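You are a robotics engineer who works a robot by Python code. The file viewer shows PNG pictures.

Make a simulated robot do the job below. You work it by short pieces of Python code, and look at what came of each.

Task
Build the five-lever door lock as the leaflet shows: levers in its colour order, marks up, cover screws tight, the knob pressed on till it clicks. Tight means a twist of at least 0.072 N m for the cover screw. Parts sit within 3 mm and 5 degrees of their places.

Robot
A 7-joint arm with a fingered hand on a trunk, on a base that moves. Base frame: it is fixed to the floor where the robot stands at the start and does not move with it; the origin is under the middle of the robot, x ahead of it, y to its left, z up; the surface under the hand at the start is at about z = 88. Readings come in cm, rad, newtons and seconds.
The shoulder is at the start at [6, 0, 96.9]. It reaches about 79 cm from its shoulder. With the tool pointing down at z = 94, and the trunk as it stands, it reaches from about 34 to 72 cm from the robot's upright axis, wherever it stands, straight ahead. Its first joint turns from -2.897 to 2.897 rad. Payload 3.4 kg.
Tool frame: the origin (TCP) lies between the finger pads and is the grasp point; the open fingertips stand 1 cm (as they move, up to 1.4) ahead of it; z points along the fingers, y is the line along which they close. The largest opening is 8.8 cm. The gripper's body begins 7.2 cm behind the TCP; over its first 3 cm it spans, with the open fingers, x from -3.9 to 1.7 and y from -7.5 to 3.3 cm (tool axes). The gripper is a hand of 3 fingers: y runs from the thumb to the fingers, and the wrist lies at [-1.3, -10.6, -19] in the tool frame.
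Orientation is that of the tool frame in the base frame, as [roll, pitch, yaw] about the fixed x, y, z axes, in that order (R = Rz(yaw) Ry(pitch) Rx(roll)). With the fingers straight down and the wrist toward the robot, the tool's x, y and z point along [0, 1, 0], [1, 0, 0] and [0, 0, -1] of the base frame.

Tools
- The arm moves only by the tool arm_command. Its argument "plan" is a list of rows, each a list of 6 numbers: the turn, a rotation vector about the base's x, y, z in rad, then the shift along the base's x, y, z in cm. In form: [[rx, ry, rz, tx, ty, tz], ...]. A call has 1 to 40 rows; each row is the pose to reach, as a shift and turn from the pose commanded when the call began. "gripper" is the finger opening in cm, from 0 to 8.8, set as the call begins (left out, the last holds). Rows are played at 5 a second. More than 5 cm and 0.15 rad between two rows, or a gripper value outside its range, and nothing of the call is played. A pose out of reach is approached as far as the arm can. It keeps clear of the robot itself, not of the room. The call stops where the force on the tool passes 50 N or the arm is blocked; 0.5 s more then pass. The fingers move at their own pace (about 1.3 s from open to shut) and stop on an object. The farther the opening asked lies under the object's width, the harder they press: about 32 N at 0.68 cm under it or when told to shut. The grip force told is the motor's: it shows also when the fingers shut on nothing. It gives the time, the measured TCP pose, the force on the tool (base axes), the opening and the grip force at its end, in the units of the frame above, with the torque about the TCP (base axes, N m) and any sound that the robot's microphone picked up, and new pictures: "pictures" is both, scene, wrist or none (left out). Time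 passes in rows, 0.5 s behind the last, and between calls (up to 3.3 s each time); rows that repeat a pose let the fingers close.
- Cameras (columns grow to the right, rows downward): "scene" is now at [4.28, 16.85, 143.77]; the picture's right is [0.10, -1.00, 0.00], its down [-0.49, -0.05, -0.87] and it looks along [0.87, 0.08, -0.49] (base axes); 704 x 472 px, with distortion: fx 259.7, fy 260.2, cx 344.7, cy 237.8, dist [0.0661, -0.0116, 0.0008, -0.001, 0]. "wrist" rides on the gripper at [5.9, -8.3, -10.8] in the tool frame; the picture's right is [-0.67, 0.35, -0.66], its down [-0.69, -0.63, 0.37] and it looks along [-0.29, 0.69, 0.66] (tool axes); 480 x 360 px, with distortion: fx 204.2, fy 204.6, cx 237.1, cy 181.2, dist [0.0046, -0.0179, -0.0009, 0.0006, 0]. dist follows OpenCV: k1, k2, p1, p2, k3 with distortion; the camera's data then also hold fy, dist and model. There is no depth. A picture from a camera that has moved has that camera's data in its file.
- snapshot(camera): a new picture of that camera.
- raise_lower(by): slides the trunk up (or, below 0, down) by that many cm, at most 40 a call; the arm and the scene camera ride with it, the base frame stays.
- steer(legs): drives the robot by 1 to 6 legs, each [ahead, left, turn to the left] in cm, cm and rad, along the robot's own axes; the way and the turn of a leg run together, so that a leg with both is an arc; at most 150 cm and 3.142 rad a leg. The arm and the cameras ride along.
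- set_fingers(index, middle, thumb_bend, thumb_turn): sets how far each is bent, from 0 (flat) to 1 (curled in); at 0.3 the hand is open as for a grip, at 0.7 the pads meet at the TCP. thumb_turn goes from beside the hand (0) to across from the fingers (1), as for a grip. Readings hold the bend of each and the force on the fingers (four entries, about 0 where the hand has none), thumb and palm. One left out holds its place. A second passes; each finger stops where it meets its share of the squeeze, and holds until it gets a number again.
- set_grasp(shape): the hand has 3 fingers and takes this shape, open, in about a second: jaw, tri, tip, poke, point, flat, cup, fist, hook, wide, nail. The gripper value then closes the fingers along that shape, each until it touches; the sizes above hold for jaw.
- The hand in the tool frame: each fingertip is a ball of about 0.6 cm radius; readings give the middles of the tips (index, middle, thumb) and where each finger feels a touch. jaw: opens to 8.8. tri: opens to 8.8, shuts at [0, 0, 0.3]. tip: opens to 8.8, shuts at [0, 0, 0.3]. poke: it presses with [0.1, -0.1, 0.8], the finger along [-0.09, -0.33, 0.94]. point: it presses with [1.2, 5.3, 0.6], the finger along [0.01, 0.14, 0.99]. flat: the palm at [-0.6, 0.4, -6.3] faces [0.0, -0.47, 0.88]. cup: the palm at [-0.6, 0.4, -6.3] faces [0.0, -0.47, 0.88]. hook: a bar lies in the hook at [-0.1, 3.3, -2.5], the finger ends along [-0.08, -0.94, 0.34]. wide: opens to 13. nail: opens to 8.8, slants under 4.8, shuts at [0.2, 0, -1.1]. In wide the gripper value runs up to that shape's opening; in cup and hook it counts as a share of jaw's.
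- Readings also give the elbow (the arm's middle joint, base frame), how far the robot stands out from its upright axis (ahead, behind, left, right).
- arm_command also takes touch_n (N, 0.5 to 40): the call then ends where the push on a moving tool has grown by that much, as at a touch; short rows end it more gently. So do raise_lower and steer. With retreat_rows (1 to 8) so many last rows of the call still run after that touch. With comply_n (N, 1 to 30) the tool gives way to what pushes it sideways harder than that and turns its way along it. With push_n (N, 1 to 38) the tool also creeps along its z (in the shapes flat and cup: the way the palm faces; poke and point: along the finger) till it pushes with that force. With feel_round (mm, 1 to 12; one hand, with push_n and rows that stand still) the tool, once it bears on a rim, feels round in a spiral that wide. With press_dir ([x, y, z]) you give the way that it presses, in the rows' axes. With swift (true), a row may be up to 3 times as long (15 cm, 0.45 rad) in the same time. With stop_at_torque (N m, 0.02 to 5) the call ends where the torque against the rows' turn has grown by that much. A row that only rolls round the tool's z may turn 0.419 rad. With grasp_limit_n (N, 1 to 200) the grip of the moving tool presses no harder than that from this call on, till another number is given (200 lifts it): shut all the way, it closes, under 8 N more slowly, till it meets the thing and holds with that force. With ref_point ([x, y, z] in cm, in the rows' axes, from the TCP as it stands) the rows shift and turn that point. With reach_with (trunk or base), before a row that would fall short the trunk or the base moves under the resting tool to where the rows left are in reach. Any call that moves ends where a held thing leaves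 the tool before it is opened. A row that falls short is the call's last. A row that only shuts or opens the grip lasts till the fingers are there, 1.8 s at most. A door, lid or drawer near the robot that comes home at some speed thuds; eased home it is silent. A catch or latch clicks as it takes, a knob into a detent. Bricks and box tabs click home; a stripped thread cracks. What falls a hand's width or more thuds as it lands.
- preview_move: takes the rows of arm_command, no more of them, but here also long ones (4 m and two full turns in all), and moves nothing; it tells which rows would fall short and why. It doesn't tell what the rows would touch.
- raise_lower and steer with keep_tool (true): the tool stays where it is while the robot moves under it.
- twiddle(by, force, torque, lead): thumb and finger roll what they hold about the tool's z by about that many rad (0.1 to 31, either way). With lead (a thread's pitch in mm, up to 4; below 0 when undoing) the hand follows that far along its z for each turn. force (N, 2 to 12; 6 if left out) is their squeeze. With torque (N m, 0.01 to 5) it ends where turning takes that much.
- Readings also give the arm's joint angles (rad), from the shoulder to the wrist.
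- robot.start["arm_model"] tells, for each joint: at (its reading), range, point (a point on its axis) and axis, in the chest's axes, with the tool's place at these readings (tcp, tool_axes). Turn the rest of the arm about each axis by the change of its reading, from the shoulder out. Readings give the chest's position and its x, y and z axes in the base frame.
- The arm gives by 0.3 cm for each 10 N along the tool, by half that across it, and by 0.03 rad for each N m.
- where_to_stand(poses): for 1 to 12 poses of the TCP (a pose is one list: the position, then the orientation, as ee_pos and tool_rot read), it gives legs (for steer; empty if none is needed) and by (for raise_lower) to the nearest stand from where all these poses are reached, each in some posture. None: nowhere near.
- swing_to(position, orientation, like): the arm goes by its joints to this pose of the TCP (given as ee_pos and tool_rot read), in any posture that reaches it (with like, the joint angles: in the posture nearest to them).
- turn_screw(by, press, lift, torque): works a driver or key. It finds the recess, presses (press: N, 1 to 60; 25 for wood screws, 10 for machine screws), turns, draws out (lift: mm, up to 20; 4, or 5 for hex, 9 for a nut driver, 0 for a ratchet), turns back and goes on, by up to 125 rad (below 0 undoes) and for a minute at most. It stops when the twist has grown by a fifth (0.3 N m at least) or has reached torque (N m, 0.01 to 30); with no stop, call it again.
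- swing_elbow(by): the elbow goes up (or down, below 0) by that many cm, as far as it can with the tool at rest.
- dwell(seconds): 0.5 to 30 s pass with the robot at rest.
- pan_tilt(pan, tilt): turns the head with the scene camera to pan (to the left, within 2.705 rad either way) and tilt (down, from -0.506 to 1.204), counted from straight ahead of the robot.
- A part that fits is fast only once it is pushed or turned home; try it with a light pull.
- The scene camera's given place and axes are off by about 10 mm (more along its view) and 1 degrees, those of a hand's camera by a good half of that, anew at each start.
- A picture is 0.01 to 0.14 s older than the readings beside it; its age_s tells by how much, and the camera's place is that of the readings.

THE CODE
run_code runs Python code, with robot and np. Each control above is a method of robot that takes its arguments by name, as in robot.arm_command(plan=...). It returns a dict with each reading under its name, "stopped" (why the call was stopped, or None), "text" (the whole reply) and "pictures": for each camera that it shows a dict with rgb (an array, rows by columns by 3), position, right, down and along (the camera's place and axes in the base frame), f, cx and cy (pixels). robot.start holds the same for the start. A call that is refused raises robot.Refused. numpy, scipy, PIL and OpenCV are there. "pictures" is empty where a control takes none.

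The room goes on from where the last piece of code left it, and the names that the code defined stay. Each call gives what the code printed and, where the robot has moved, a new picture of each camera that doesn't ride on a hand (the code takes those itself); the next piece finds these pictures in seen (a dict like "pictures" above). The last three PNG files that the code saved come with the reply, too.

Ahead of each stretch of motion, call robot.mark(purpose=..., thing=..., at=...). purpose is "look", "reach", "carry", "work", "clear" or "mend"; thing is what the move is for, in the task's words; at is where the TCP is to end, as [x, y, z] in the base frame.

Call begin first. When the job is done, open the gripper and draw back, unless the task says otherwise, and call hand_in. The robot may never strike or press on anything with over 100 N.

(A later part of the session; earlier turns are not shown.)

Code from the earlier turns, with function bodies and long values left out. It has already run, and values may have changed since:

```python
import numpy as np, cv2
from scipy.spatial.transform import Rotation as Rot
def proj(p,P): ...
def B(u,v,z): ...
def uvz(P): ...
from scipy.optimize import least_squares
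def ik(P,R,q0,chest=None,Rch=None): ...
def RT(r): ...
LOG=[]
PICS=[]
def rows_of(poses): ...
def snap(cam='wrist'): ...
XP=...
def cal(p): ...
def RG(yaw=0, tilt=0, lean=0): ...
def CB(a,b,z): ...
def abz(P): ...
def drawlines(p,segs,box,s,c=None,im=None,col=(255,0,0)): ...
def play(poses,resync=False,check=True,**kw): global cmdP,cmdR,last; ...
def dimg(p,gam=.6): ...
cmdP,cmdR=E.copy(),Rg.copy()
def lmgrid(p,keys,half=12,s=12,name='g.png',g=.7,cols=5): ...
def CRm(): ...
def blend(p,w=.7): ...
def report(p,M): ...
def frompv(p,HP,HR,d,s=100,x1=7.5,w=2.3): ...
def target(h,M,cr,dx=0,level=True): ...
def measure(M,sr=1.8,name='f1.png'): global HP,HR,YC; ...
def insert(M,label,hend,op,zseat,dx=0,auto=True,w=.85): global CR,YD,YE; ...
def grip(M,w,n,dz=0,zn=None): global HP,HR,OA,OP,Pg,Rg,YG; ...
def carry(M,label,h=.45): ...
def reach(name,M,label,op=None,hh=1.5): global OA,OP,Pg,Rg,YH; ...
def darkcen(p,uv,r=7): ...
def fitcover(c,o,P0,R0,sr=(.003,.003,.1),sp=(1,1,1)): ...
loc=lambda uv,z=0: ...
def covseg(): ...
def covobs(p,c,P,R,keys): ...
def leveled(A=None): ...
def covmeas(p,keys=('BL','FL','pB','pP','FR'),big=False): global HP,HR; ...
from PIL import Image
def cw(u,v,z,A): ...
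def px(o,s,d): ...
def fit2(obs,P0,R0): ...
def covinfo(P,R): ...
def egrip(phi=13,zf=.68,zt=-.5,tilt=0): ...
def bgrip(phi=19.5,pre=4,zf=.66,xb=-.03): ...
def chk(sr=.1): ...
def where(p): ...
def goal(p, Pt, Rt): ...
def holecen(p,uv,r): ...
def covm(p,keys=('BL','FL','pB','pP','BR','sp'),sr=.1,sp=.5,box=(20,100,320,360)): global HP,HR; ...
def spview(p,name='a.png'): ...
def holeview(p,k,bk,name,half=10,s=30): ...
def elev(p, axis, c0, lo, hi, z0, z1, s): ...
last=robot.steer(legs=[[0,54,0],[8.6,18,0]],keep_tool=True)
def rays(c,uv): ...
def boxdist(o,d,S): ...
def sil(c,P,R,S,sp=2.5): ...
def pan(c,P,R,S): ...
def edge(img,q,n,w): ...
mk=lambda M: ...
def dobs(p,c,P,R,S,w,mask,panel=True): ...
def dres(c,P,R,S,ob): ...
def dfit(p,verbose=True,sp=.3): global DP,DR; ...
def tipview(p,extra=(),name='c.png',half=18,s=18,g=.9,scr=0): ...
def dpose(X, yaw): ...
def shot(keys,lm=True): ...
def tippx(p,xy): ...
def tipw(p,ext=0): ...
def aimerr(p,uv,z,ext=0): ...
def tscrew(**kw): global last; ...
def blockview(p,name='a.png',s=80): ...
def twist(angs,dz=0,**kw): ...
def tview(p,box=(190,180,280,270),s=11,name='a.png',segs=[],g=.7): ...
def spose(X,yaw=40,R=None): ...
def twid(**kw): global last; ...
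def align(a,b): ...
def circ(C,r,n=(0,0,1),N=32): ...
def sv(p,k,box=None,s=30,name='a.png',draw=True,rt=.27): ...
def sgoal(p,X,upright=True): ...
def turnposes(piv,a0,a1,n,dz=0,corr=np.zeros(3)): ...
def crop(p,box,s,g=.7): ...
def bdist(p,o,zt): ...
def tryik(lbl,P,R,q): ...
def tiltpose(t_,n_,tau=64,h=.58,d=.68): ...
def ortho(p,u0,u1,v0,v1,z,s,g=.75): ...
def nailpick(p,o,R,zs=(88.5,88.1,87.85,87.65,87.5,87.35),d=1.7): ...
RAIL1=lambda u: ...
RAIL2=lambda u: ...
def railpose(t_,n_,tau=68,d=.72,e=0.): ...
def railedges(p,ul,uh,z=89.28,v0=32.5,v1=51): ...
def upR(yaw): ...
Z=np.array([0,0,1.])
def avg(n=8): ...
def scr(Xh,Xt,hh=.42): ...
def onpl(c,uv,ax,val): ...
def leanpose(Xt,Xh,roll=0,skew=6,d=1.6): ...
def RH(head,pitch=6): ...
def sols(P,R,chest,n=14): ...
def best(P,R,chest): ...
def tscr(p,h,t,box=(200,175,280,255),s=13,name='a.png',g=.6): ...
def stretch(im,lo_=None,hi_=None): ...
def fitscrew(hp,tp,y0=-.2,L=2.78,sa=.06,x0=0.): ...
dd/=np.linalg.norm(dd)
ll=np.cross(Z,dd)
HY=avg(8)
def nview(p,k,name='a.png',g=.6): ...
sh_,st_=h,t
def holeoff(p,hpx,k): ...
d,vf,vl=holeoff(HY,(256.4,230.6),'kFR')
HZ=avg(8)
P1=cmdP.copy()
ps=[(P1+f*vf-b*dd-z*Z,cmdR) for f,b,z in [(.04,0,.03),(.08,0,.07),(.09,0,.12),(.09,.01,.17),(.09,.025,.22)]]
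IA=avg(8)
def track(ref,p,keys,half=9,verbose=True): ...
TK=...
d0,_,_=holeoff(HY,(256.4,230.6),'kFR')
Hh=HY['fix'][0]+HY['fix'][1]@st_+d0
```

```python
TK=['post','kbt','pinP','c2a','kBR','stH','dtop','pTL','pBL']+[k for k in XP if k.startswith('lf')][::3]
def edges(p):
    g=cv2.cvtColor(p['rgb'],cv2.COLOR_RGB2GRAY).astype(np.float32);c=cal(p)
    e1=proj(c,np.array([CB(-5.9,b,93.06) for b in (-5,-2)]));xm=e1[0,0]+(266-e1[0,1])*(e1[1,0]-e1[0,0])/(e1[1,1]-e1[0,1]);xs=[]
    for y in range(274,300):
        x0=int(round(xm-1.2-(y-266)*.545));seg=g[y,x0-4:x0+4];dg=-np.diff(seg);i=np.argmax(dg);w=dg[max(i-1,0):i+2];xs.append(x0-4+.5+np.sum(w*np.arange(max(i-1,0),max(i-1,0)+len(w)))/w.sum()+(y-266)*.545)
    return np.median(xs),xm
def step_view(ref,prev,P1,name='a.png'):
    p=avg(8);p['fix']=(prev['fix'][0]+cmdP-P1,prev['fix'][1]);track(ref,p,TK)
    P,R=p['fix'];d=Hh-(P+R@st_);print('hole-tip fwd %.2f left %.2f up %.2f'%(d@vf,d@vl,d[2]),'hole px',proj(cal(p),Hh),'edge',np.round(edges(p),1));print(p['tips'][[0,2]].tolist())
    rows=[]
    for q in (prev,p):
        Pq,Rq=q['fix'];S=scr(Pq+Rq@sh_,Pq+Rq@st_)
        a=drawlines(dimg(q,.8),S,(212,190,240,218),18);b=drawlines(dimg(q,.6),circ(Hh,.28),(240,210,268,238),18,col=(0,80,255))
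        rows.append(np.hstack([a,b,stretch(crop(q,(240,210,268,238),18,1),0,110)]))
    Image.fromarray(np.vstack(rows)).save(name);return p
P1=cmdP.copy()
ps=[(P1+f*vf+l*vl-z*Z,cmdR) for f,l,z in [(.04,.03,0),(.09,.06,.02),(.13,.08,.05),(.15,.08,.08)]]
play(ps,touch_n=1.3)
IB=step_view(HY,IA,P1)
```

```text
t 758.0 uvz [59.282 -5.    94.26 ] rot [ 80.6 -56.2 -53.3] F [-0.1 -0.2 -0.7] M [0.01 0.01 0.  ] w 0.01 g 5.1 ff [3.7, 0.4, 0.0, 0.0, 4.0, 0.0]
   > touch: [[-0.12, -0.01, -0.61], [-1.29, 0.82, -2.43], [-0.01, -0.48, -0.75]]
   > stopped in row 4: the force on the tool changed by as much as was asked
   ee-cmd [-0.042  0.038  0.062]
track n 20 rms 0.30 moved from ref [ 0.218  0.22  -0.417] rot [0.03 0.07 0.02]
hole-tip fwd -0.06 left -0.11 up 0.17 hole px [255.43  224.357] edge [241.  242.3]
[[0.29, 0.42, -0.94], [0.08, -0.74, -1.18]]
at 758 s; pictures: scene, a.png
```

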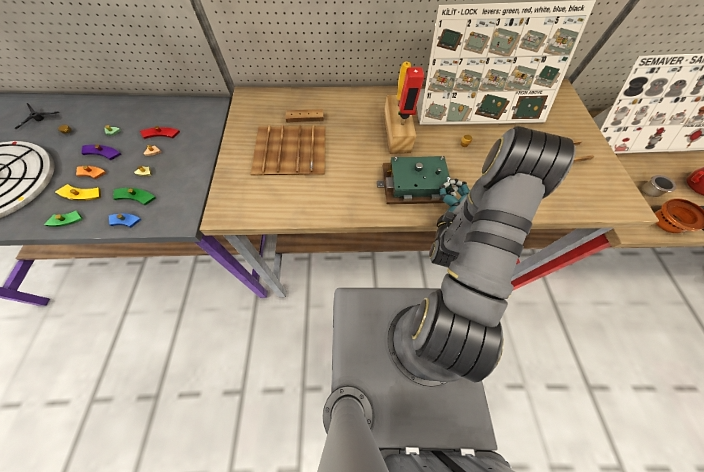

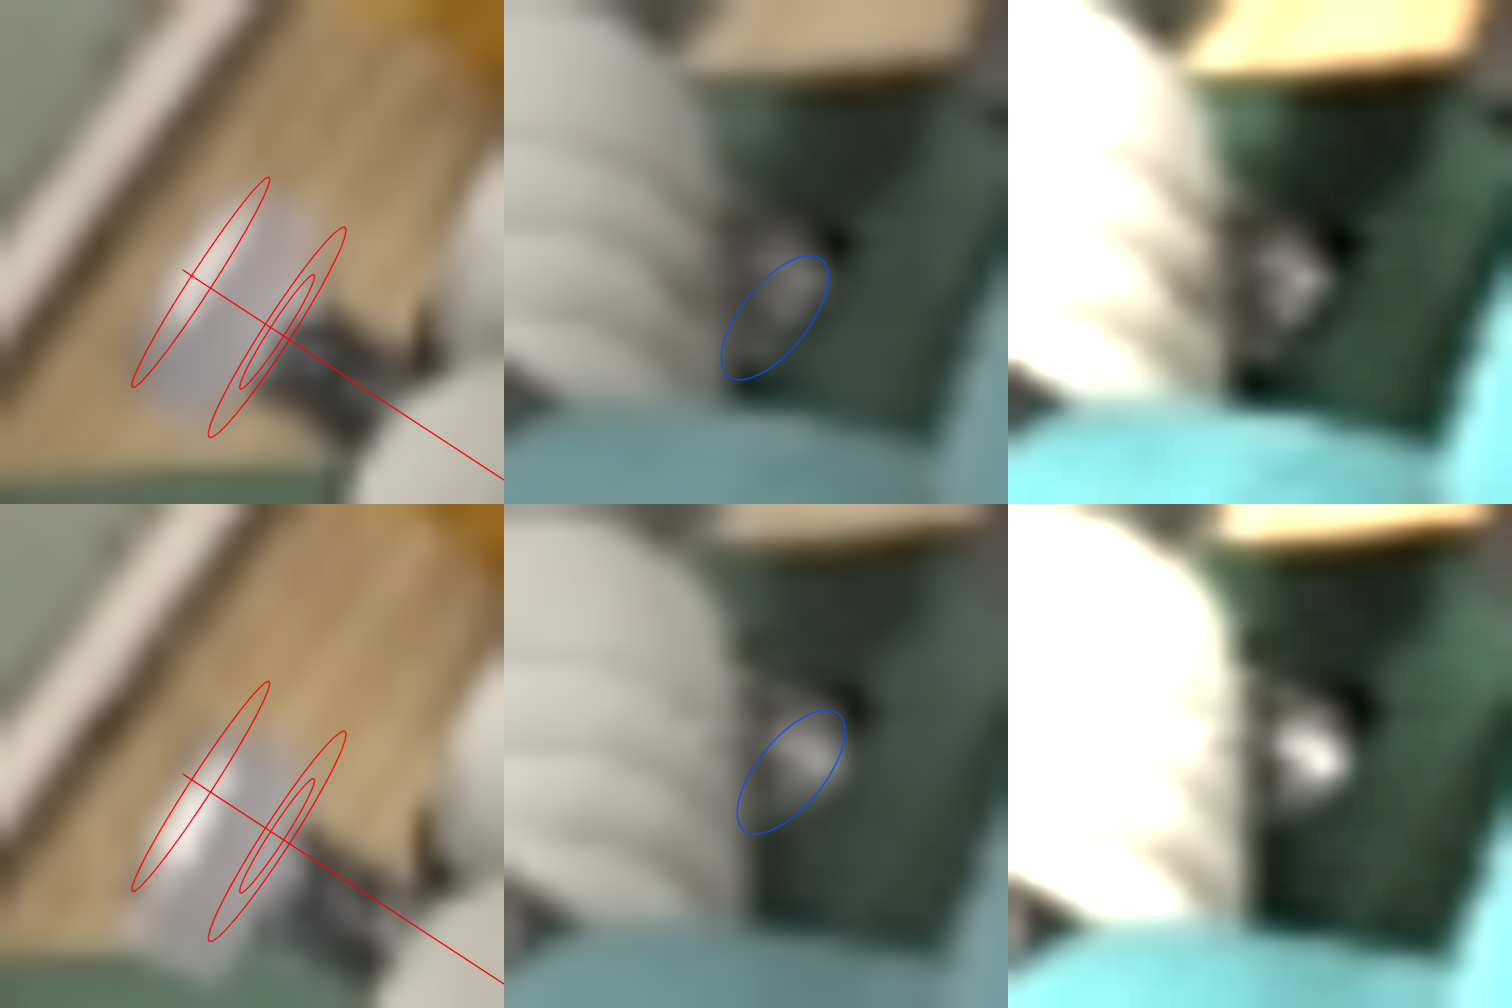

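```python
P,R=IB['fix'];print(last['text'])
print('touch',abz(P+R@np.array([-1.29,.82,-2.43])),'mid tip',abz(P+R@IB['tips'][1]))
hp2=px((212,190),18,{'a':(178,822-504)})['a'];tp2=px((240,210),18,{'a':(806-504,765-504)})['a'];print(hp2,tp2)
h2,t2=fitscrew(hp2,tp2,y0=-.17,sa=.1);print(abz(P+R@t2),abz(XP['kFR']),abz(Hh),uvz(R@(h2-t2))/2.78)
Image.fromarray(crop(IB,(200,165,320,285),9,.6)).save('a.png')
s_=snap('scene');Image.fromarray(crop(s_,(430,170,480,210),22,.8)).save('b.png')
```

```text
time_s: 758.0
ee_pos: [59.25, 5.37, 94.26]
tool_rot: [-0.071, -1.511, -2.547]
ft_force: [-0.1, -0.2, -0.7]
wrist_torque: [0.01, 0.01, 0.0]
width: 0.01
grip_force: 5.1
shape: nail
bend: [0.76, 1.0, 0.51, 1.0]
finger forces: [3.7, 0.4, 0.0, 0.0, 4.0, 0.0]
fingertips: [[0.29, 0.42, -0.94], [-0.66, -0.22, -4.77], [0.08, -0.74, -1.18]]
touch: [[-0.12, -0.01, -0.61], [-1.29, 0.82, -2.43], [-0.01, -0.48, -0.75]]
joint angles: [0.407, 0.955, 0.002, 2.309, -0.117, -1.733, 1.597]
elbow: [37.97, 5.04, 123.1]
joints allow a turn about the tool's z of: [1.222, -0.349]
trunk travel left (down, up): [-58.2, 0.8]
robot x, y, heading: [9.36, 9.67, 0.169]
stands out: [48.7, 26.9, 27.4, 27.0]
chest position: [9.39, 9.57, 110.95]
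chest axes: [[0.9858, 0.1678, 0.0003], [-0.1678, 0.9858, -0.0002], [-0.0003, 0.0002, 1.0]]
head pan, tilt: [0.002, 1.1]
stopped in row 4: the force on the tool changed by as much as was asked; the commanded pose now lies on the row's line, as far along as the tool got
touch [-5.844 -8.187 92.783] mid tip [-8.427 -7.988 93.277]
[221.417 207.194] [256.306 224.028]
h [ 1.4  -0.42 -0.19] t [-1.25  0.06 -0.82] L 2.76 tilt z 13.2 y -10.0 [-0.2 -0.2  0.2  0.3 -0.4  0.2 -1.7]
[-4.579 -6.948 92.929] [-4.894 -6.875 93.06 ] [-4.837 -6.798 93.118] [0.102 0.213 0.966]
at 758 s; pictures: a.png, b.png
```

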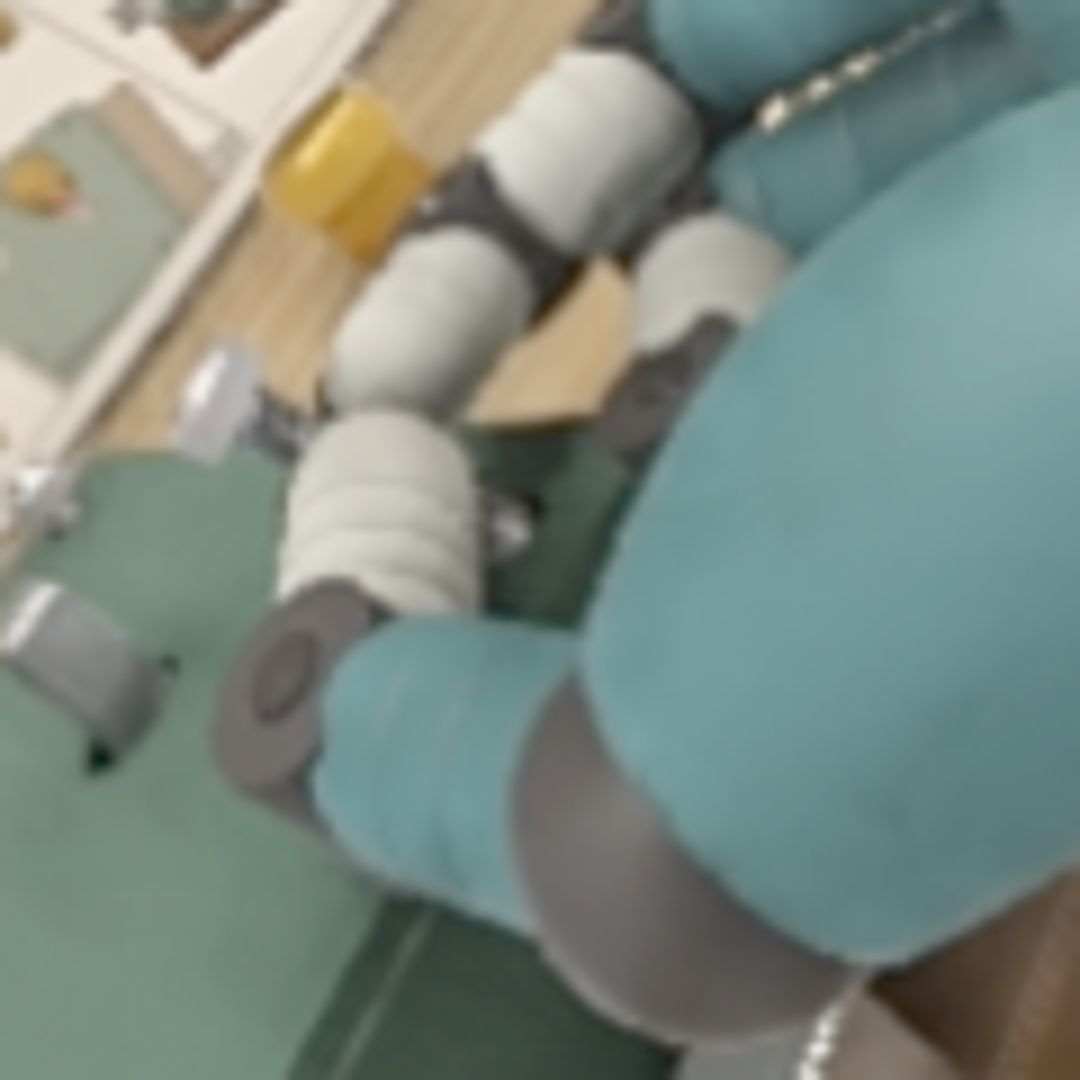

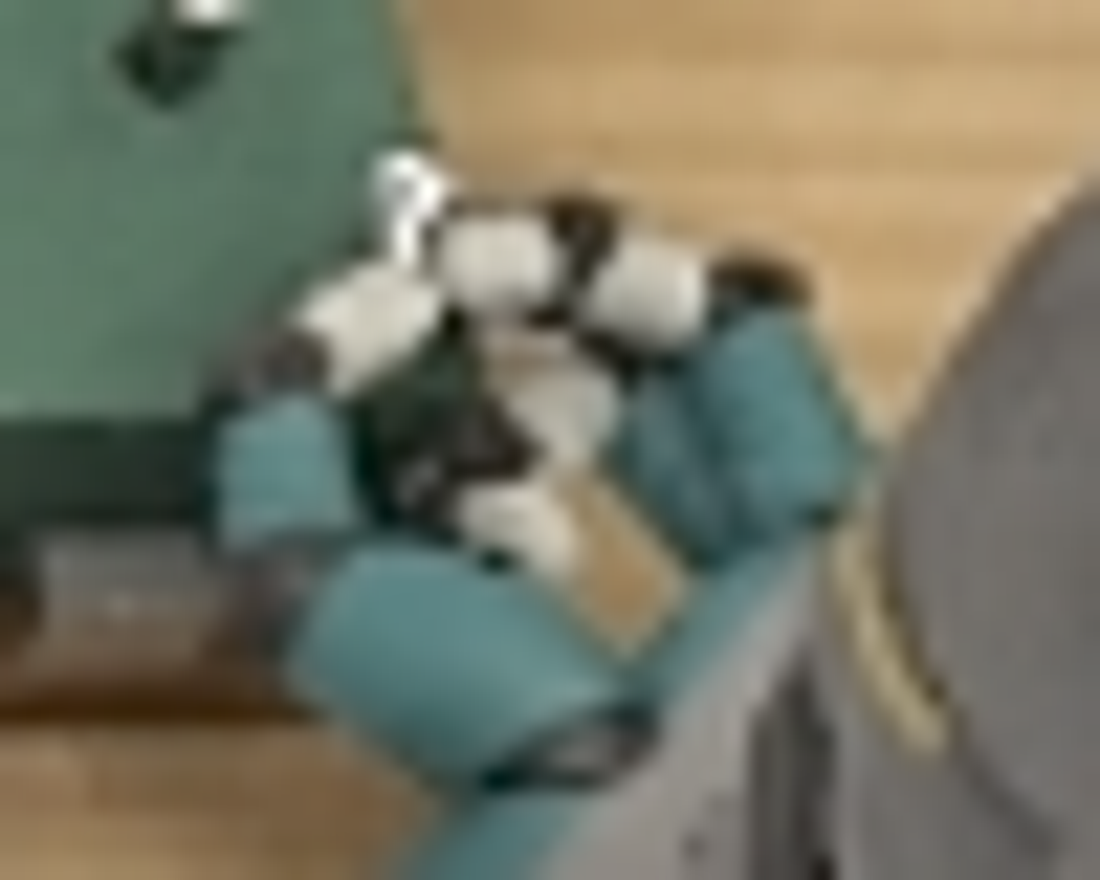

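```python
P1=cmdP.copy()
ps=[(P1-b*dd-l*ll-z*Z,cmdR) for b,l,z in [(.06,.03,.01),(.13,.06,.03),(.2,.08,.06),(.27,.08,.09),(.33,.08,.13)]]
play(ps,touch_n=1.6)
IC=step_view(HY,IB,P1)
```

```text
t 759.4 uvz [59.107 -5.071 94.13 ] rot [ 80.7 -56.1 -53.3] F [-0.6  0.4 -0.3] M [-0.01  0.    0.04] w 0.01 g 5.0 ff [4.0, 0.1, 0.0, 0.0, 4.2, 0.0]
   > touch: [[0.08, -0.06, -0.48], -, [-0.19, -0.34, -0.52]]
   ee-cmd [0.065 0.157 0.062]
track n 19 rms 0.38 moved from ref [-0.112  0.039 -0.52 ] rot [0.02 0.18 0.04]
hole-tip fwd 0.20 left 0.17 up 0.28 hole px [250.507 225.559] edge [235.2 237.2]
[[0.47, 0.3, -0.94], [0.08, -0.74, -1.18]]
at 759 s; pictures: scene, a.png
```

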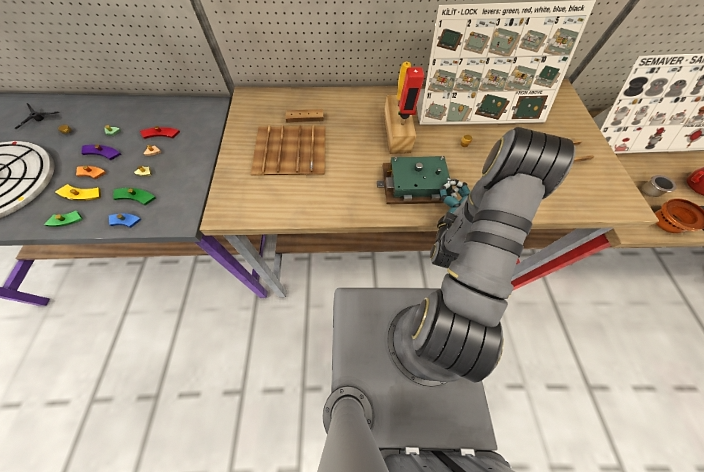

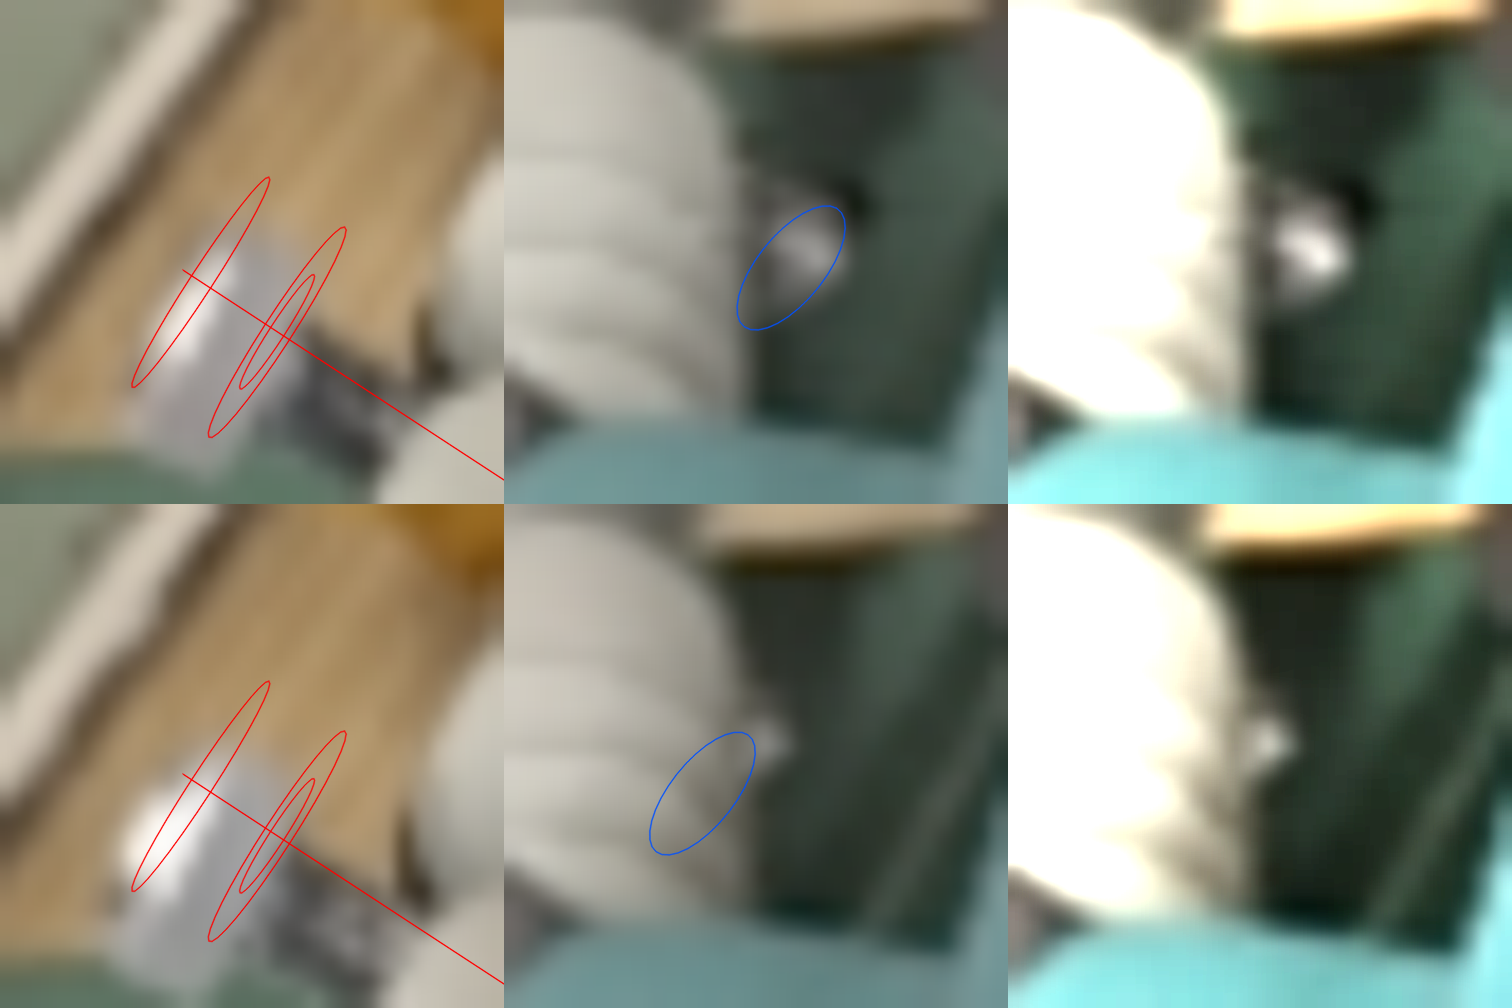

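```python
for l in LOG:
    r=l[2]
    if 540<r['time_s']<633 or 700<r['time_s']<720:
        R_=RT(r);print(r['time_s'],r['shape'],r['width'],r['grip_force'],np.round(uvz(r['ee_pos']),1),np.round(uvz(R_[:,2]),2),r.get('touch'),r['fingertips'][0],r['fingertips'][2],r['ft_force'][2],(r['stopped'] or '')[:18])
best_=[]
for p in PICS:
    if p['cam']!='wrist' or p['id']<235: continue
    q=dict(p);q.setdefault('fix',(p['ee'],p['R']));c=cal(q);X=B(92.9,37,89.4);d=X-np.array(c['position'])
    if d@np.array(c['along'])>3:
        uv=proj(c,X)
        if 20<uv[0]<460 and 20<uv[1]<340: best_.append((np.linalg.norm(d),p['id'],np.round(uv)))
print(sorted(best_,key=lambda x:x[0])[:12])
```

```text
540.9 jaw 3.13 22.1 [ 81.3   5.5 106.6] [-0.03 -0.03 -1.  ] [[0.4, 2.02, 0.3], [-0.81, 1.93, 0.29], [0.21, -2.17, 0.28]] [0.33, 2.29, 0.27] [0.38, -2.51, 0.29] -0.6 stopped in row 14:
542.5 jaw 6.31 0.1 [ 81.2   5.4 106.6] [-0.03 -0.03 -1.  ] None [0.54, 3.67, 0.46] [-0.02, -3.71, 0.31] 0.0 
543.9 jaw 6.31 0.1 [ 81.1   5.5 113.2] [-0.03 -0.03 -1.  ] None [0.54, 3.67, 0.46] [-0.02, -3.71, 0.31] -0.4 
548.3 tip 2.19 0.1 [93.2 33.  92.9] [-0.01 -0.   -1.  ] None [-0.01, 1.66, 0.39] [-0.03, -1.75, 0.36] 0.2 
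549.7 tip 1.83 0.0 [93.1 33.1 90.8] [-0.01 -0.   -1.  ] None [0.0, 1.51, 0.37] [0.06, -1.54, 0.2] 0.6 
551.3 tip 0.07 5.7 [93.1 33.1 90.8] [-0.01 -0.   -1.  ] [[0.02, 0.2, -0.02], None, [-0.04, -0.45, -0.07]] [0.03, 0.53, 0.34] [-0.01, -0.83, 0.22] -0.4 
553.8 tip 0.04 5.8 [93.1 33.1 93.2] [-0.01 -0.   -1.  ] [[0.16, 0.19, 0.04], None, [0.06, -0.37, -0.05]] [0.03, 0.53, 0.34] [-0.01, -0.83, 0.22] 0.0 
557.0 tip 0.14 6.1 [68.2  8.8 95.8] [-0.01 -0.   -1.  ] [[0.08, 0.28, -0.02], None, [0.12, -0.35, 0.0]] [0.03, 0.53, 0.34] [0.03, -0.75, 0.18] 0.7 
559.1 tip 0.14 6.4 [68.1  8.7 95.1] [-0.01 -0.   -1.  ] [[0.1, 0.21, 0.06], None, [0.07, -0.29, 0.06]] [0.03, 0.53, 0.34] [0.03, -0.75, 0.18] 1.1 stopped in row 8: 
560.2 tip 0.1 6.0 [68.2  8.8 95.1] [-0.01 -0.   -1.  ] [[0.14, 0.17, 0.06], None, [0.02, -0.33, 0.21]] [0.14, 0.37, 0.3] [-0.02, -0.83, 0.19] 0.3 
567.0 tip 1.79 0.1 [79.1 17.  97.6] [-0.  0. -1.] None [0.03, 1.48, 0.29] [0.02, -1.57, 0.27] -0.2 
569.9 tip 1.79 0.0 [93.2 36.3 92.7] [ 0. -0. -1.] None [0.03, 1.48, 0.29] [0.02, -1.57, 0.27] -0.5 
571.3 tip 1.79 0.1 [93.2 36.  90.9] [ 0. -0. -1.] None [0.03, 1.48, 0.29] [0.02, -1.57, 0.27] 0.3 
571.9 tip 1.79 0.0 [93.1 36.1 90.8] [ 0. -0. -1.] None [0.03, 1.48, 0.29] [0.02, -1.57, 0.27] -0.2 
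573.2 tip 0.56 5.9 [93.1 36.1 90.8] [ 0. -0. -1.] [[0.02, 0.4, 0.25], None, [0.07, -0.5, 0.36]] [0.08, 0.67, 0.26] [0.04, -0.88, 0.14] -0.4 
574.7 tip 0.56 5.9 [92.9 36.2 93.2] [ 0. -0. -1.] [[0.14, 0.4, 0.31], None, [0.02, -0.52, 0.18]] [0.08, 0.67, 0.26] [0.04, -0.88, 0.14] -0.2 
578.5 tip 0.56 6.3 [68.1  8.5 96.9] [ 0.05  0.03 -1.  ] [[0.09, 0.39, 0.36], None, [0.01, -0.49, 0.36]] [0.08, 0.67, 0.26] [0.04, -0.88, 0.14] -0.3 
579.7 tip 0.57 6.6 [68.1  8.7 95.9] [ 0.05  0.03 -1.  ] [[0.09, 0.41, 0.44], None, [-0.05, -0.51, 0.27]] [0.08, 0.67, 0.26] [0.04, -0.88, 0.14] 0.4 
581.7 tip 0.31 6.1 [68.3  8.7 95.3] [ 0.05  0.03 -1.  ] [[0.07, 0.18, 0.14], None, [0.06, -0.28, 0.13]] [0.08, 0.43, 0.32] [0.07, -0.74, 0.18] -0.7 
582.9 tip 0.3 5.8 [68.1  8.6 95.2] [ 0.14  0.01 -0.99] [[0.07, 0.13, 0.11], None, [0.09, -0.23, 0.12]] [0.08, 0.43, 0.32] [0.16, -0.86, 0.19] 0.3 
585.3 tip 0.29 5.7 [68.1  8.8 94.8] [ 0.14  0.01 -0.99] [[0.05, 0.11, 0.15], None, [0.17, -0.3, 0.17]] [0.17, 0.36, 0.31] [0.18, -0.87, 0.21] 0.6 stopped in row 9: 
587.3 tip 0.31 6.3 [68.1  8.7 94.7] [ 0.14  0.01 -0.99] [[0.13, 0.09, 0.12], None, [0.24, -0.33, 0.05]] [0.15, 0.54, 0.27] [0.18, -0.87, 0.21] 1.3 
590.1 tip 0.07 5.5 [67.9  8.4 94.4] [ 0.08 -0.12 -0.99] [[0.1, 0.08, 0.14], None, [0.24, -0.41, 0.23]] [0.14, 0.42, 0.27] [0.09, -0.85, 0.33] 1.6 
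592.1 tip 1.93 0.1 [67.9  8.5 94.4] [ 0.08 -0.12 -0.99] [None, None, [0.22, -2.16, 1.09]] [0.06, 1.53, 0.29] [0.05, -1.76, 0.29] 3.0 
596.8 tip 1.78 0.0 [92.9 39.3 92.5] [-0.   -0.01 -1.  ] None [0.06, 1.53, 0.29] [-0.03, -1.67, 0.24] -0.7 
598.1 tip 1.79 0.1 [93.2 39.1 90.7] [-0.   -0.01 -1.  ] [[0.24, 1.64, 0.99], None, None] [0.06, 1.53, 0.29] [-0.03, -1.67, 0.24] 0.8 
600.3 tip 0.0 6.2 [93.2 39.2 90.5] [-0.   -0.01 -1.  ] None [0.19, 0.17, 0.28] [-0.06, -0.49, 0.17] 0.0 stopped in row 3: 
602.6 tip 0.0 6.1 [93.2 39.1 93.1] [-0.   -0.01 -1.  ] None [0.26, 0.36, 0.33] [-0.15, -0.33, 0.31] 0.3 
604.7 tip 1.79 0.0 [92.4 39.7 90.7] [-0.   -0.01 -1.  ] None [-0.01, 1.48, 0.31] [-0.01, -1.58, 0.34] -0.5 
606.3 tip 0.23 3.3 [92.4 39.8 90.7] [-0.   -0.01 -1.  ] [[0.04, 0.19, 0.01], None, [-0.14, -0.3, 0.0]] [0.07, 0.48, 0.28] [0.04, -0.83, 0.19] 0.6 
607.8 tip 0.13 2.9 [92.5 39.5 93.1] [-0.   -0.01 -1.  ] [[-0.01, 0.15, 0.02], None, [-0.15, -0.35, -0.05]] [0.26, 0.47, 0.26] [0.01, -0.77, 0.16] -0.3 
609.5 tip 0.04 5.3 [84.5 29.  98.7] [ 0.    0.03 -1.  ] None [0.25, 0.28, 0.26] [0.01, -0.45, 0.2] -0.6 stopped in row 7: 
612.0 tip 1.81 0.1 [92.4 42.5 90.6] [ 0. -0. -1.] None [-0.03, 1.63, 0.37] [-0.01, -1.68, 0.28] -0.6 
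613.7 tip 0.09 4.2 [92.5 42.3 90.8] [-0. -0. -1.] [[0.14, 0.13, 0.16], None, [0.14, -0.5, -0.04]] [0.19, 0.44, 0.35] [0.01, -0.94, 0.27] 0.2 
615.3 tip 0.14 4.6 [92.4 42.4 93.2] [-0. -0. -1.] [[0.07, 0.14, 0.08], None, [0.1, -0.39, 0.06]] [0.19, 0.44, 0.35] [0.03, -0.8, 0.22] 0.3 
620.2 tip 0.1 3.8 [68.4 -5.3 95.9] [ 0.09  0.01 -1.  ] [[0.22, 0.08, 0.14], None, [0.04, -0.37, 0.14]] [0.19, 0.44, 0.35] [0.14, -0.96, 0.25] 0.2 
621.0 tip 0.1 3.9 [68.6 -5.1 95.4] [ 0.09  0.01 -1.  ] [[0.24, 0.08, 0.08], None, [0.15, -0.41, 0.1]] [0.19, 0.44, 0.35] [0.14, -0.96, 0.25] -0.3 
624.0 tip 0.21 3.8 [68.3 -5.1 94.3] [ 0.09  0.01 -1.  ] [[0.1, 0.07, 0.21], None, [0.09, -0.38, 0.1]] [0.19, 0.44, 0.35] [0.05, -0.89, 0.21] 0.3 
626.9 tip 2.1 0.1 [68.4 -5.1 97.4] [ 0.09  0.01 -1.  ] None [0.01, 1.63, 0.26] [-0.03, -1.64, 0.21] 0.3 
632.9 nail 1.67 0.1 [71.9  9.  93.4] [-0. -0. -1.] None [0.31, 1.39, -1.06] [0.23, -1.45, -1.22] -0.6 
704.0 tip 1.68 0.1 [68.8 38.8 90.6] [ 0.88  0.   -0.47] None [0.02, 1.47, 0.37] [0.07, -1.42, 0.19] -0.7 
705.4 tip 1.68 0.1 [68.8 38.9 89.9] [ 0.88  0.   -0.47] None [0.02, 1.47, 0.37] [0.07, -1.42, 0.19] 0.2 
707.5 tip 0.0 4.9 [68.6 38.9 89.8] [ 0.88  0.   -0.47] [[0.05, 0.12, 0.11], None, [0.08, -0.53, 0.05]] [0.11, 0.3, 0.28] [-0.04, -0.92, 0.33] 2.4 
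708.7 tip 0.0 2.8 [68.6 39.  90.7] [ 0.88  0.   -0.47] [[0.09, 0.0, 0.24], None, [0.0, -0.41, 0.2]] [0.11, 0.3, 0.28] [-0.07, -0.87, 0.27] -0.1 
713.3 tip 0.0 2.6 [64.2 18.9 95.4] [ 0.11 -0.41 -0.9 ] [[0.13, 0.08, 0.36], None, [-0.01, -0.26, 0.31]] [0.07, 0.44, 0.42] [0.01, -0.76, 0.22] 0.0 
716.1 tip 0.0 3.3 [58.3 -5.1 95.5] [ 0.36 -0.42 -0.83] [[0.12, 0.07, 0.29], None, [0.04, -0.31, 0.27]] [0.07, 0.44, 0.42] [0.01, -0.76, 0.22] 0.4 
717.8 tip 0.0 3.2 [58.3 -5.1 95.3] [ 0.43 -0.46 -0.78] [[0.08, -0.01, 0.3], None, [0.1, -0.38, 0.35]] [0.1, 0.41, 0.34] [0.08, -0.86, 0.16] -0.1 
718.8 tip 0.0 3.0 [58.1 -4.9 95.2] [ 0.38 -0.44 -0.81] [[0.08, 0.01, 0.25], None, [0.15, -0.32, 0.36]] [0.1, 0.41, 0.34] [0.08, -0.86, 0.16] 0.1 
[(np.float64(15.14383186503246), 236, array([231., 251.])), (np.float64(15.791043955462985), 238, array([240., 255.])), (np.float64(16.694348024597705), 255, array([139.,  44.])), (np.float64(16.845039623400435), 242, array([261., 288.])), (np.float64(16.9455227671251), 235, array([218., 254.])), (np.float64(17.11500969137077), 237, array([211., 255.])), (np.float64(17.564713868530298), 239, array([220., 257.])), (np.float64(17.900584682003267), 254, array([130.,  67.])), (np.float64(18.663503844050172), 243, array([237., 288.])), (np.float64(28.536063186768818), 241, array([218., 169.])), (np.float64(31.24756705580135), 259, array([ 97., 189.])), (np.float64(31.809974880944164), 258, array([105., 197.]))]
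at 759 s; pictures: none, as the robot has not moved
```

```python
ims=[]
for i,uv in [(255,(139,44)),(254,(130,67)),(242,(261,288))]:
    p=PICS[i];x,y=int(uv[0]),int(uv[1]);b=(x-60,max(y-45,0),x+60,max(y-45,0)+90);ims.append(crop(p,b,5,.7));print(b)
Image.fromarray(np.hstack(ims)).save('a.png')
p=dict(PICS[254]); p.setdefault('fix',(p['ee'],p['R']))
Image.fromarray(PICS[254]['rgb']).resize((1200,900),Image.BICUBIC).save('b.png')
```

```text
(79, 0, 199, 90)
(70, 22, 190, 112)
(201, 243, 321, 333)
at 759 s; pictures: a.png, b.png
```

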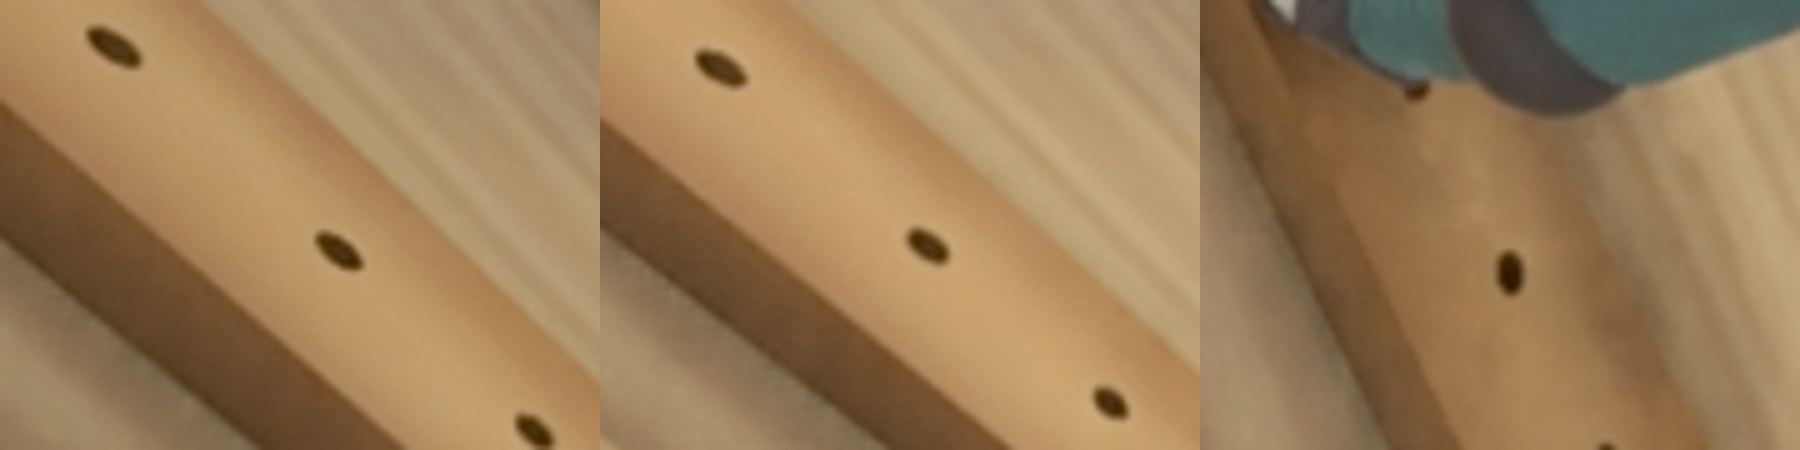

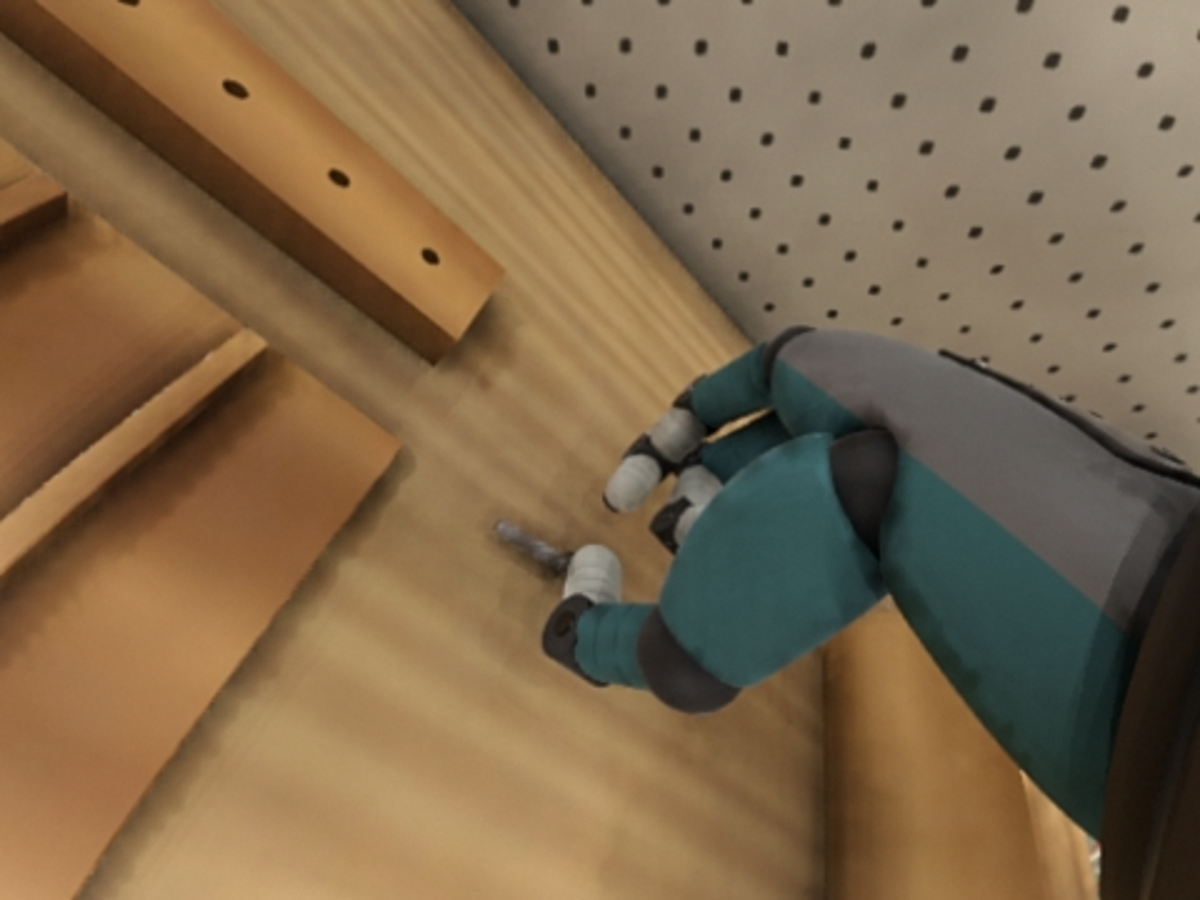

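```python
P,R=IC['fix']
hp3=px((212,190),18,{'a':(152,835-504)})['a'];tp3=np.array([253.6,224.3])
h3,t3=fitscrew(hp3,tp3,y0=-.22,sa=.03)
T0=P+R@t3;ax=R@(h3-t3);ax/=np.linalg.norm(ax);print('tip',abz(T0),'axis',uvz(ax),np.degrees(np.arccos(ax[2])))
hd=ax.copy();hd[2]=0;hd/=np.linalg.norm(hd);la=np.cross(Z,hd);th=np.radians(84.5)-np.arccos(ax[2]);print(np.degrees(th),uvz(hd))
off=cmdP-P
ps=[]
for f in [0,.03,.09,.17,.26,.36,.46,.56,.66,.76,.85,.92,.97,1]:
    D=Rot.from_rotvec(la*th*f).as_matrix();tilt=np.arccos(ax[2])+th*f
    Tt=T0+hd*.8*f;Tt[2]=T0[2]+.13+.25*(np.sin(tilt)-np.sin(np.arccos(ax[2])))+.12*min(1,f*4)
    ps.append((Tt-D@R@t3+off,D@cmdR))
print(robot.preview_move(plan=rows_of(ps))['text'])
q=np.array(last['joint angles'])
for Pp,Rp in ps[::2]+[ps[-1]]:
    q,e=ik(Pp,Rp,q);print(np.round(uvz(Pp),1),np.round(q,2),round(e,2),'mid',np.round(abz(Pp-off+Rp@[-.7,.5,-3.1]),1),'thumbK',np.round(abz(Pp-off+Rp@[.2,-3,-1.9]),1),'head',np.round(abz(Pp-off+Rp@h3),2))
lay=ps
for yw in (-70,-40,-10,20,50,90):
    q,e=ik(B(59,-4.5,94),RG(yw),q);print(yw,np.round(q,2),round(e,2))
```

```text
h [ 1.3  -0.18  0.33] t [-1.04 -0.18 -0.91] L 2.65 tilt z 27.9 y 0.0 [-2.  -0.7  1.8  1.2 -3.1  1.   0. ]
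tip [-5.088 -6.93  93.03 ] axis [0.392 0.134 0.91 ] 24.489767067568398
60.0102329324316 [0.946 0.324 0.   ]
every row is in reach
fingertips at the last pose, as now bent (base frame): [[60.2, 5.4, 94.3], [57.3, 4.3, 96.8], [59.3, 6.2, 94.3]]
[59.  -5.2 94.2] [ 0.41  0.96 -0.01  2.31 -0.13 -1.75  1.6 ] 0.0 mid [-6.9 -8.3 93.4] thumbK [-7.  -4.6 94.3] head [-4.05 -6.58 95.57]
[59.2 -5.2 94.2] [ 0.39  0.89 -0.02  2.35 -0.12 -1.64  1.56] 0.0 mid [-6.8 -8.3 93.6] thumbK [-6.8 -4.6 94.5] head [-3.77 -6.49 95.52]
[59.5 -5.1 94.1] [ 0.35  0.74 -0.05  2.41 -0.09 -1.41  1.48] 0.0 mid [-6.6 -8.2 94.1] thumbK [-6.5 -4.4 94.8] head [-3.27 -6.33 95.37]
[59.8 -5.  93.9] [ 0.3   0.57 -0.06  2.45 -0.03 -1.11  1.36] 0.0 mid [-6.3 -8.1 94.6] thumbK [-6.  -4.3 94.9] head [-2.75 -6.16 95.  ]
[60.  -4.9 93.6] [ 0.23  0.45 -0.09  2.43  0.08 -0.81  1.19] 0.0 mid [-5.8 -7.9 95. ] thumbK [-5.6 -4.1 95. ] head [-2.32 -6.02 94.56]
[60.2 -4.8 93.4] [ 0.1   0.38 -0.17  2.37  0.29 -0.53  0.93] 0.0 mid [-5.4 -7.8 95.3] thumbK [-5.1 -4.  95. ] head [-2.   -5.91 94.08]
[60.3 -4.8 93.2] [-0.05  0.36 -0.29  2.32  0.53 -0.38  0.69] 0.0 mid [-5.1 -7.7 95.4] thumbK [-4.8 -3.9 95. ] head [-1.85 -5.86 93.76]
[60.3 -4.8 93.2] [-0.1   0.37 -0.33  2.3   0.6  -0.34  0.62] 0.0 mid [-5.  -7.7 95.4] thumbK [-4.8 -3.9 95. ] head [-1.82 -5.85 93.68]
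-70 [-0.87  0.78 -1.13  1.98  0.19  0.5   1.05] 0.0
-40 [-0.59  0.45 -0.85  2.14 -0.04  0.14  0.62] 0.0
-10 [ 0.76  0.33  0.44  2.15 -0.19  0.06 -0.03] 0.0
20 [ 1.38  0.69  1.05  2.   -0.27  0.32 -0.69] 0.0
50 [ 1.38  0.97  1.16  1.75 -0.33  0.75 -1.18] 0.0
90 [ 1.15  1.18  1.17  1.35 -0.41  1.33 -1.7 ] 0.0
at 759 s; pictures: scene
```

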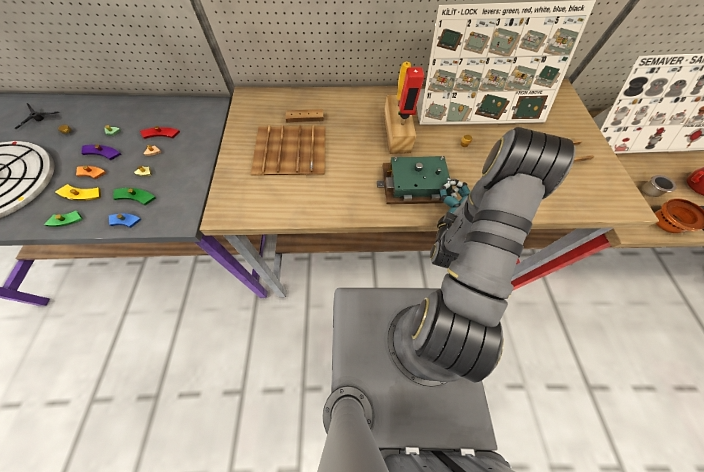

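```python
def savg(n=10):
    ps=[snap('scene') for i in range(n)];p=ps[0];p['rgb']=np.mean([q['rgb'].astype(np.float32) for q in ps],0).round().astype(np.uint8);return p
SC=savg()
scn=[p for p in PICS if p['cam']=='scene'][-13:];print([p['id'] for p in scn])
A_s,B_s=scn[1],scn[2]
ims=[crop(p,(440,172,464,196),22,1.) for p in (A_s,B_s,SC)]
Image.fromarray(np.hstack(ims)).save('a.png')
Image.fromarray(np.hstack([stretch(crop(p,(214,197,240,221),20,1)) for p in (IA,IB,IC)])).save('b.png')
Image.fromarray(np.hstack([stretch(crop(p,(246,214,266,234),26,1),0,100) for p in (IA,IB,IC)])).save('c.png')
print(IC['rgb'][218:232,250:262].mean(2).round().astype(int))
h4,t4=fitscrew(hp3,tp3,y0=-.22,sa=1);print(abz(P+R@t4),abz(P+R@h4))
cs=cal(SC)
for nm,X in {'post':XP['post'],'h3':P+R@h3,'h4':P+R@h4,'ix':P+R@IC['tips'][0],'th':P+R@IC['tips'][2],'pinch':P+R@[0,-.2,-.45]}.items(): print(nm,(proj(cs,X)+.5-[440,172])*22-.5+[1056,0])
```

```text
[301, 330, 363, 372, 373, 374, 375, 376, 377, 378, 379, 380, 381]
[[101  94  62  28  16  16  15  15  18  25  32  35]
 [ 99  91  66  33  18  17  16  17  19  25  31  34]
 [ 96  88  69  44  30  22  17  19  21  26  31  32]
 [ 97  81  64  46  40  27  18  20  21  26  28  27]
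 [107  84  62  64  69  43  21  20  23  26  27  22]
 [102  86  64  70  83  54  24  20  22  24  22  19]
 [ 87  78  66  66  52  28  19  20  22  22  20  19]
 [ 77  69  62  45  25  17  19  20  21  19  17  18]
 [ 76  59  56  36  18  18  19  21  20  18  16  17]
 [ 83  60  49  35  21  19  20  20  18  16  16  16]
 [ 78  69  55  35  20  18  19  17  15  15  16  17]
 [ 68  66  59  37  19  16  17  15  13  14  16  21]
 [ 61  57  57  35  16  14  14  13  13  13  17  27]
 [ 71  55  49  34  17  12  11  11  12  14  22  29]]
h [ 1.48 -0.59 -0.25] t [-1.2   0.08 -0.59] L 2.78 tilt z 7.0 y -13.8 [-0.  -0.   0.   0.  -0.   0.  -0.2]
[-4.694 -7.062 92.891] [-4.736 -6.4   95.591]
post [1035.76   -44.899]
h3 [1255.397  133.631]
h4 [1255.186  170.606]
ix [1312.847  243.266]
th [1235.946  300.361]
pinch [1242.912  246.46 ]
at 759 s; pictures: a.png, b.png, c.png
```

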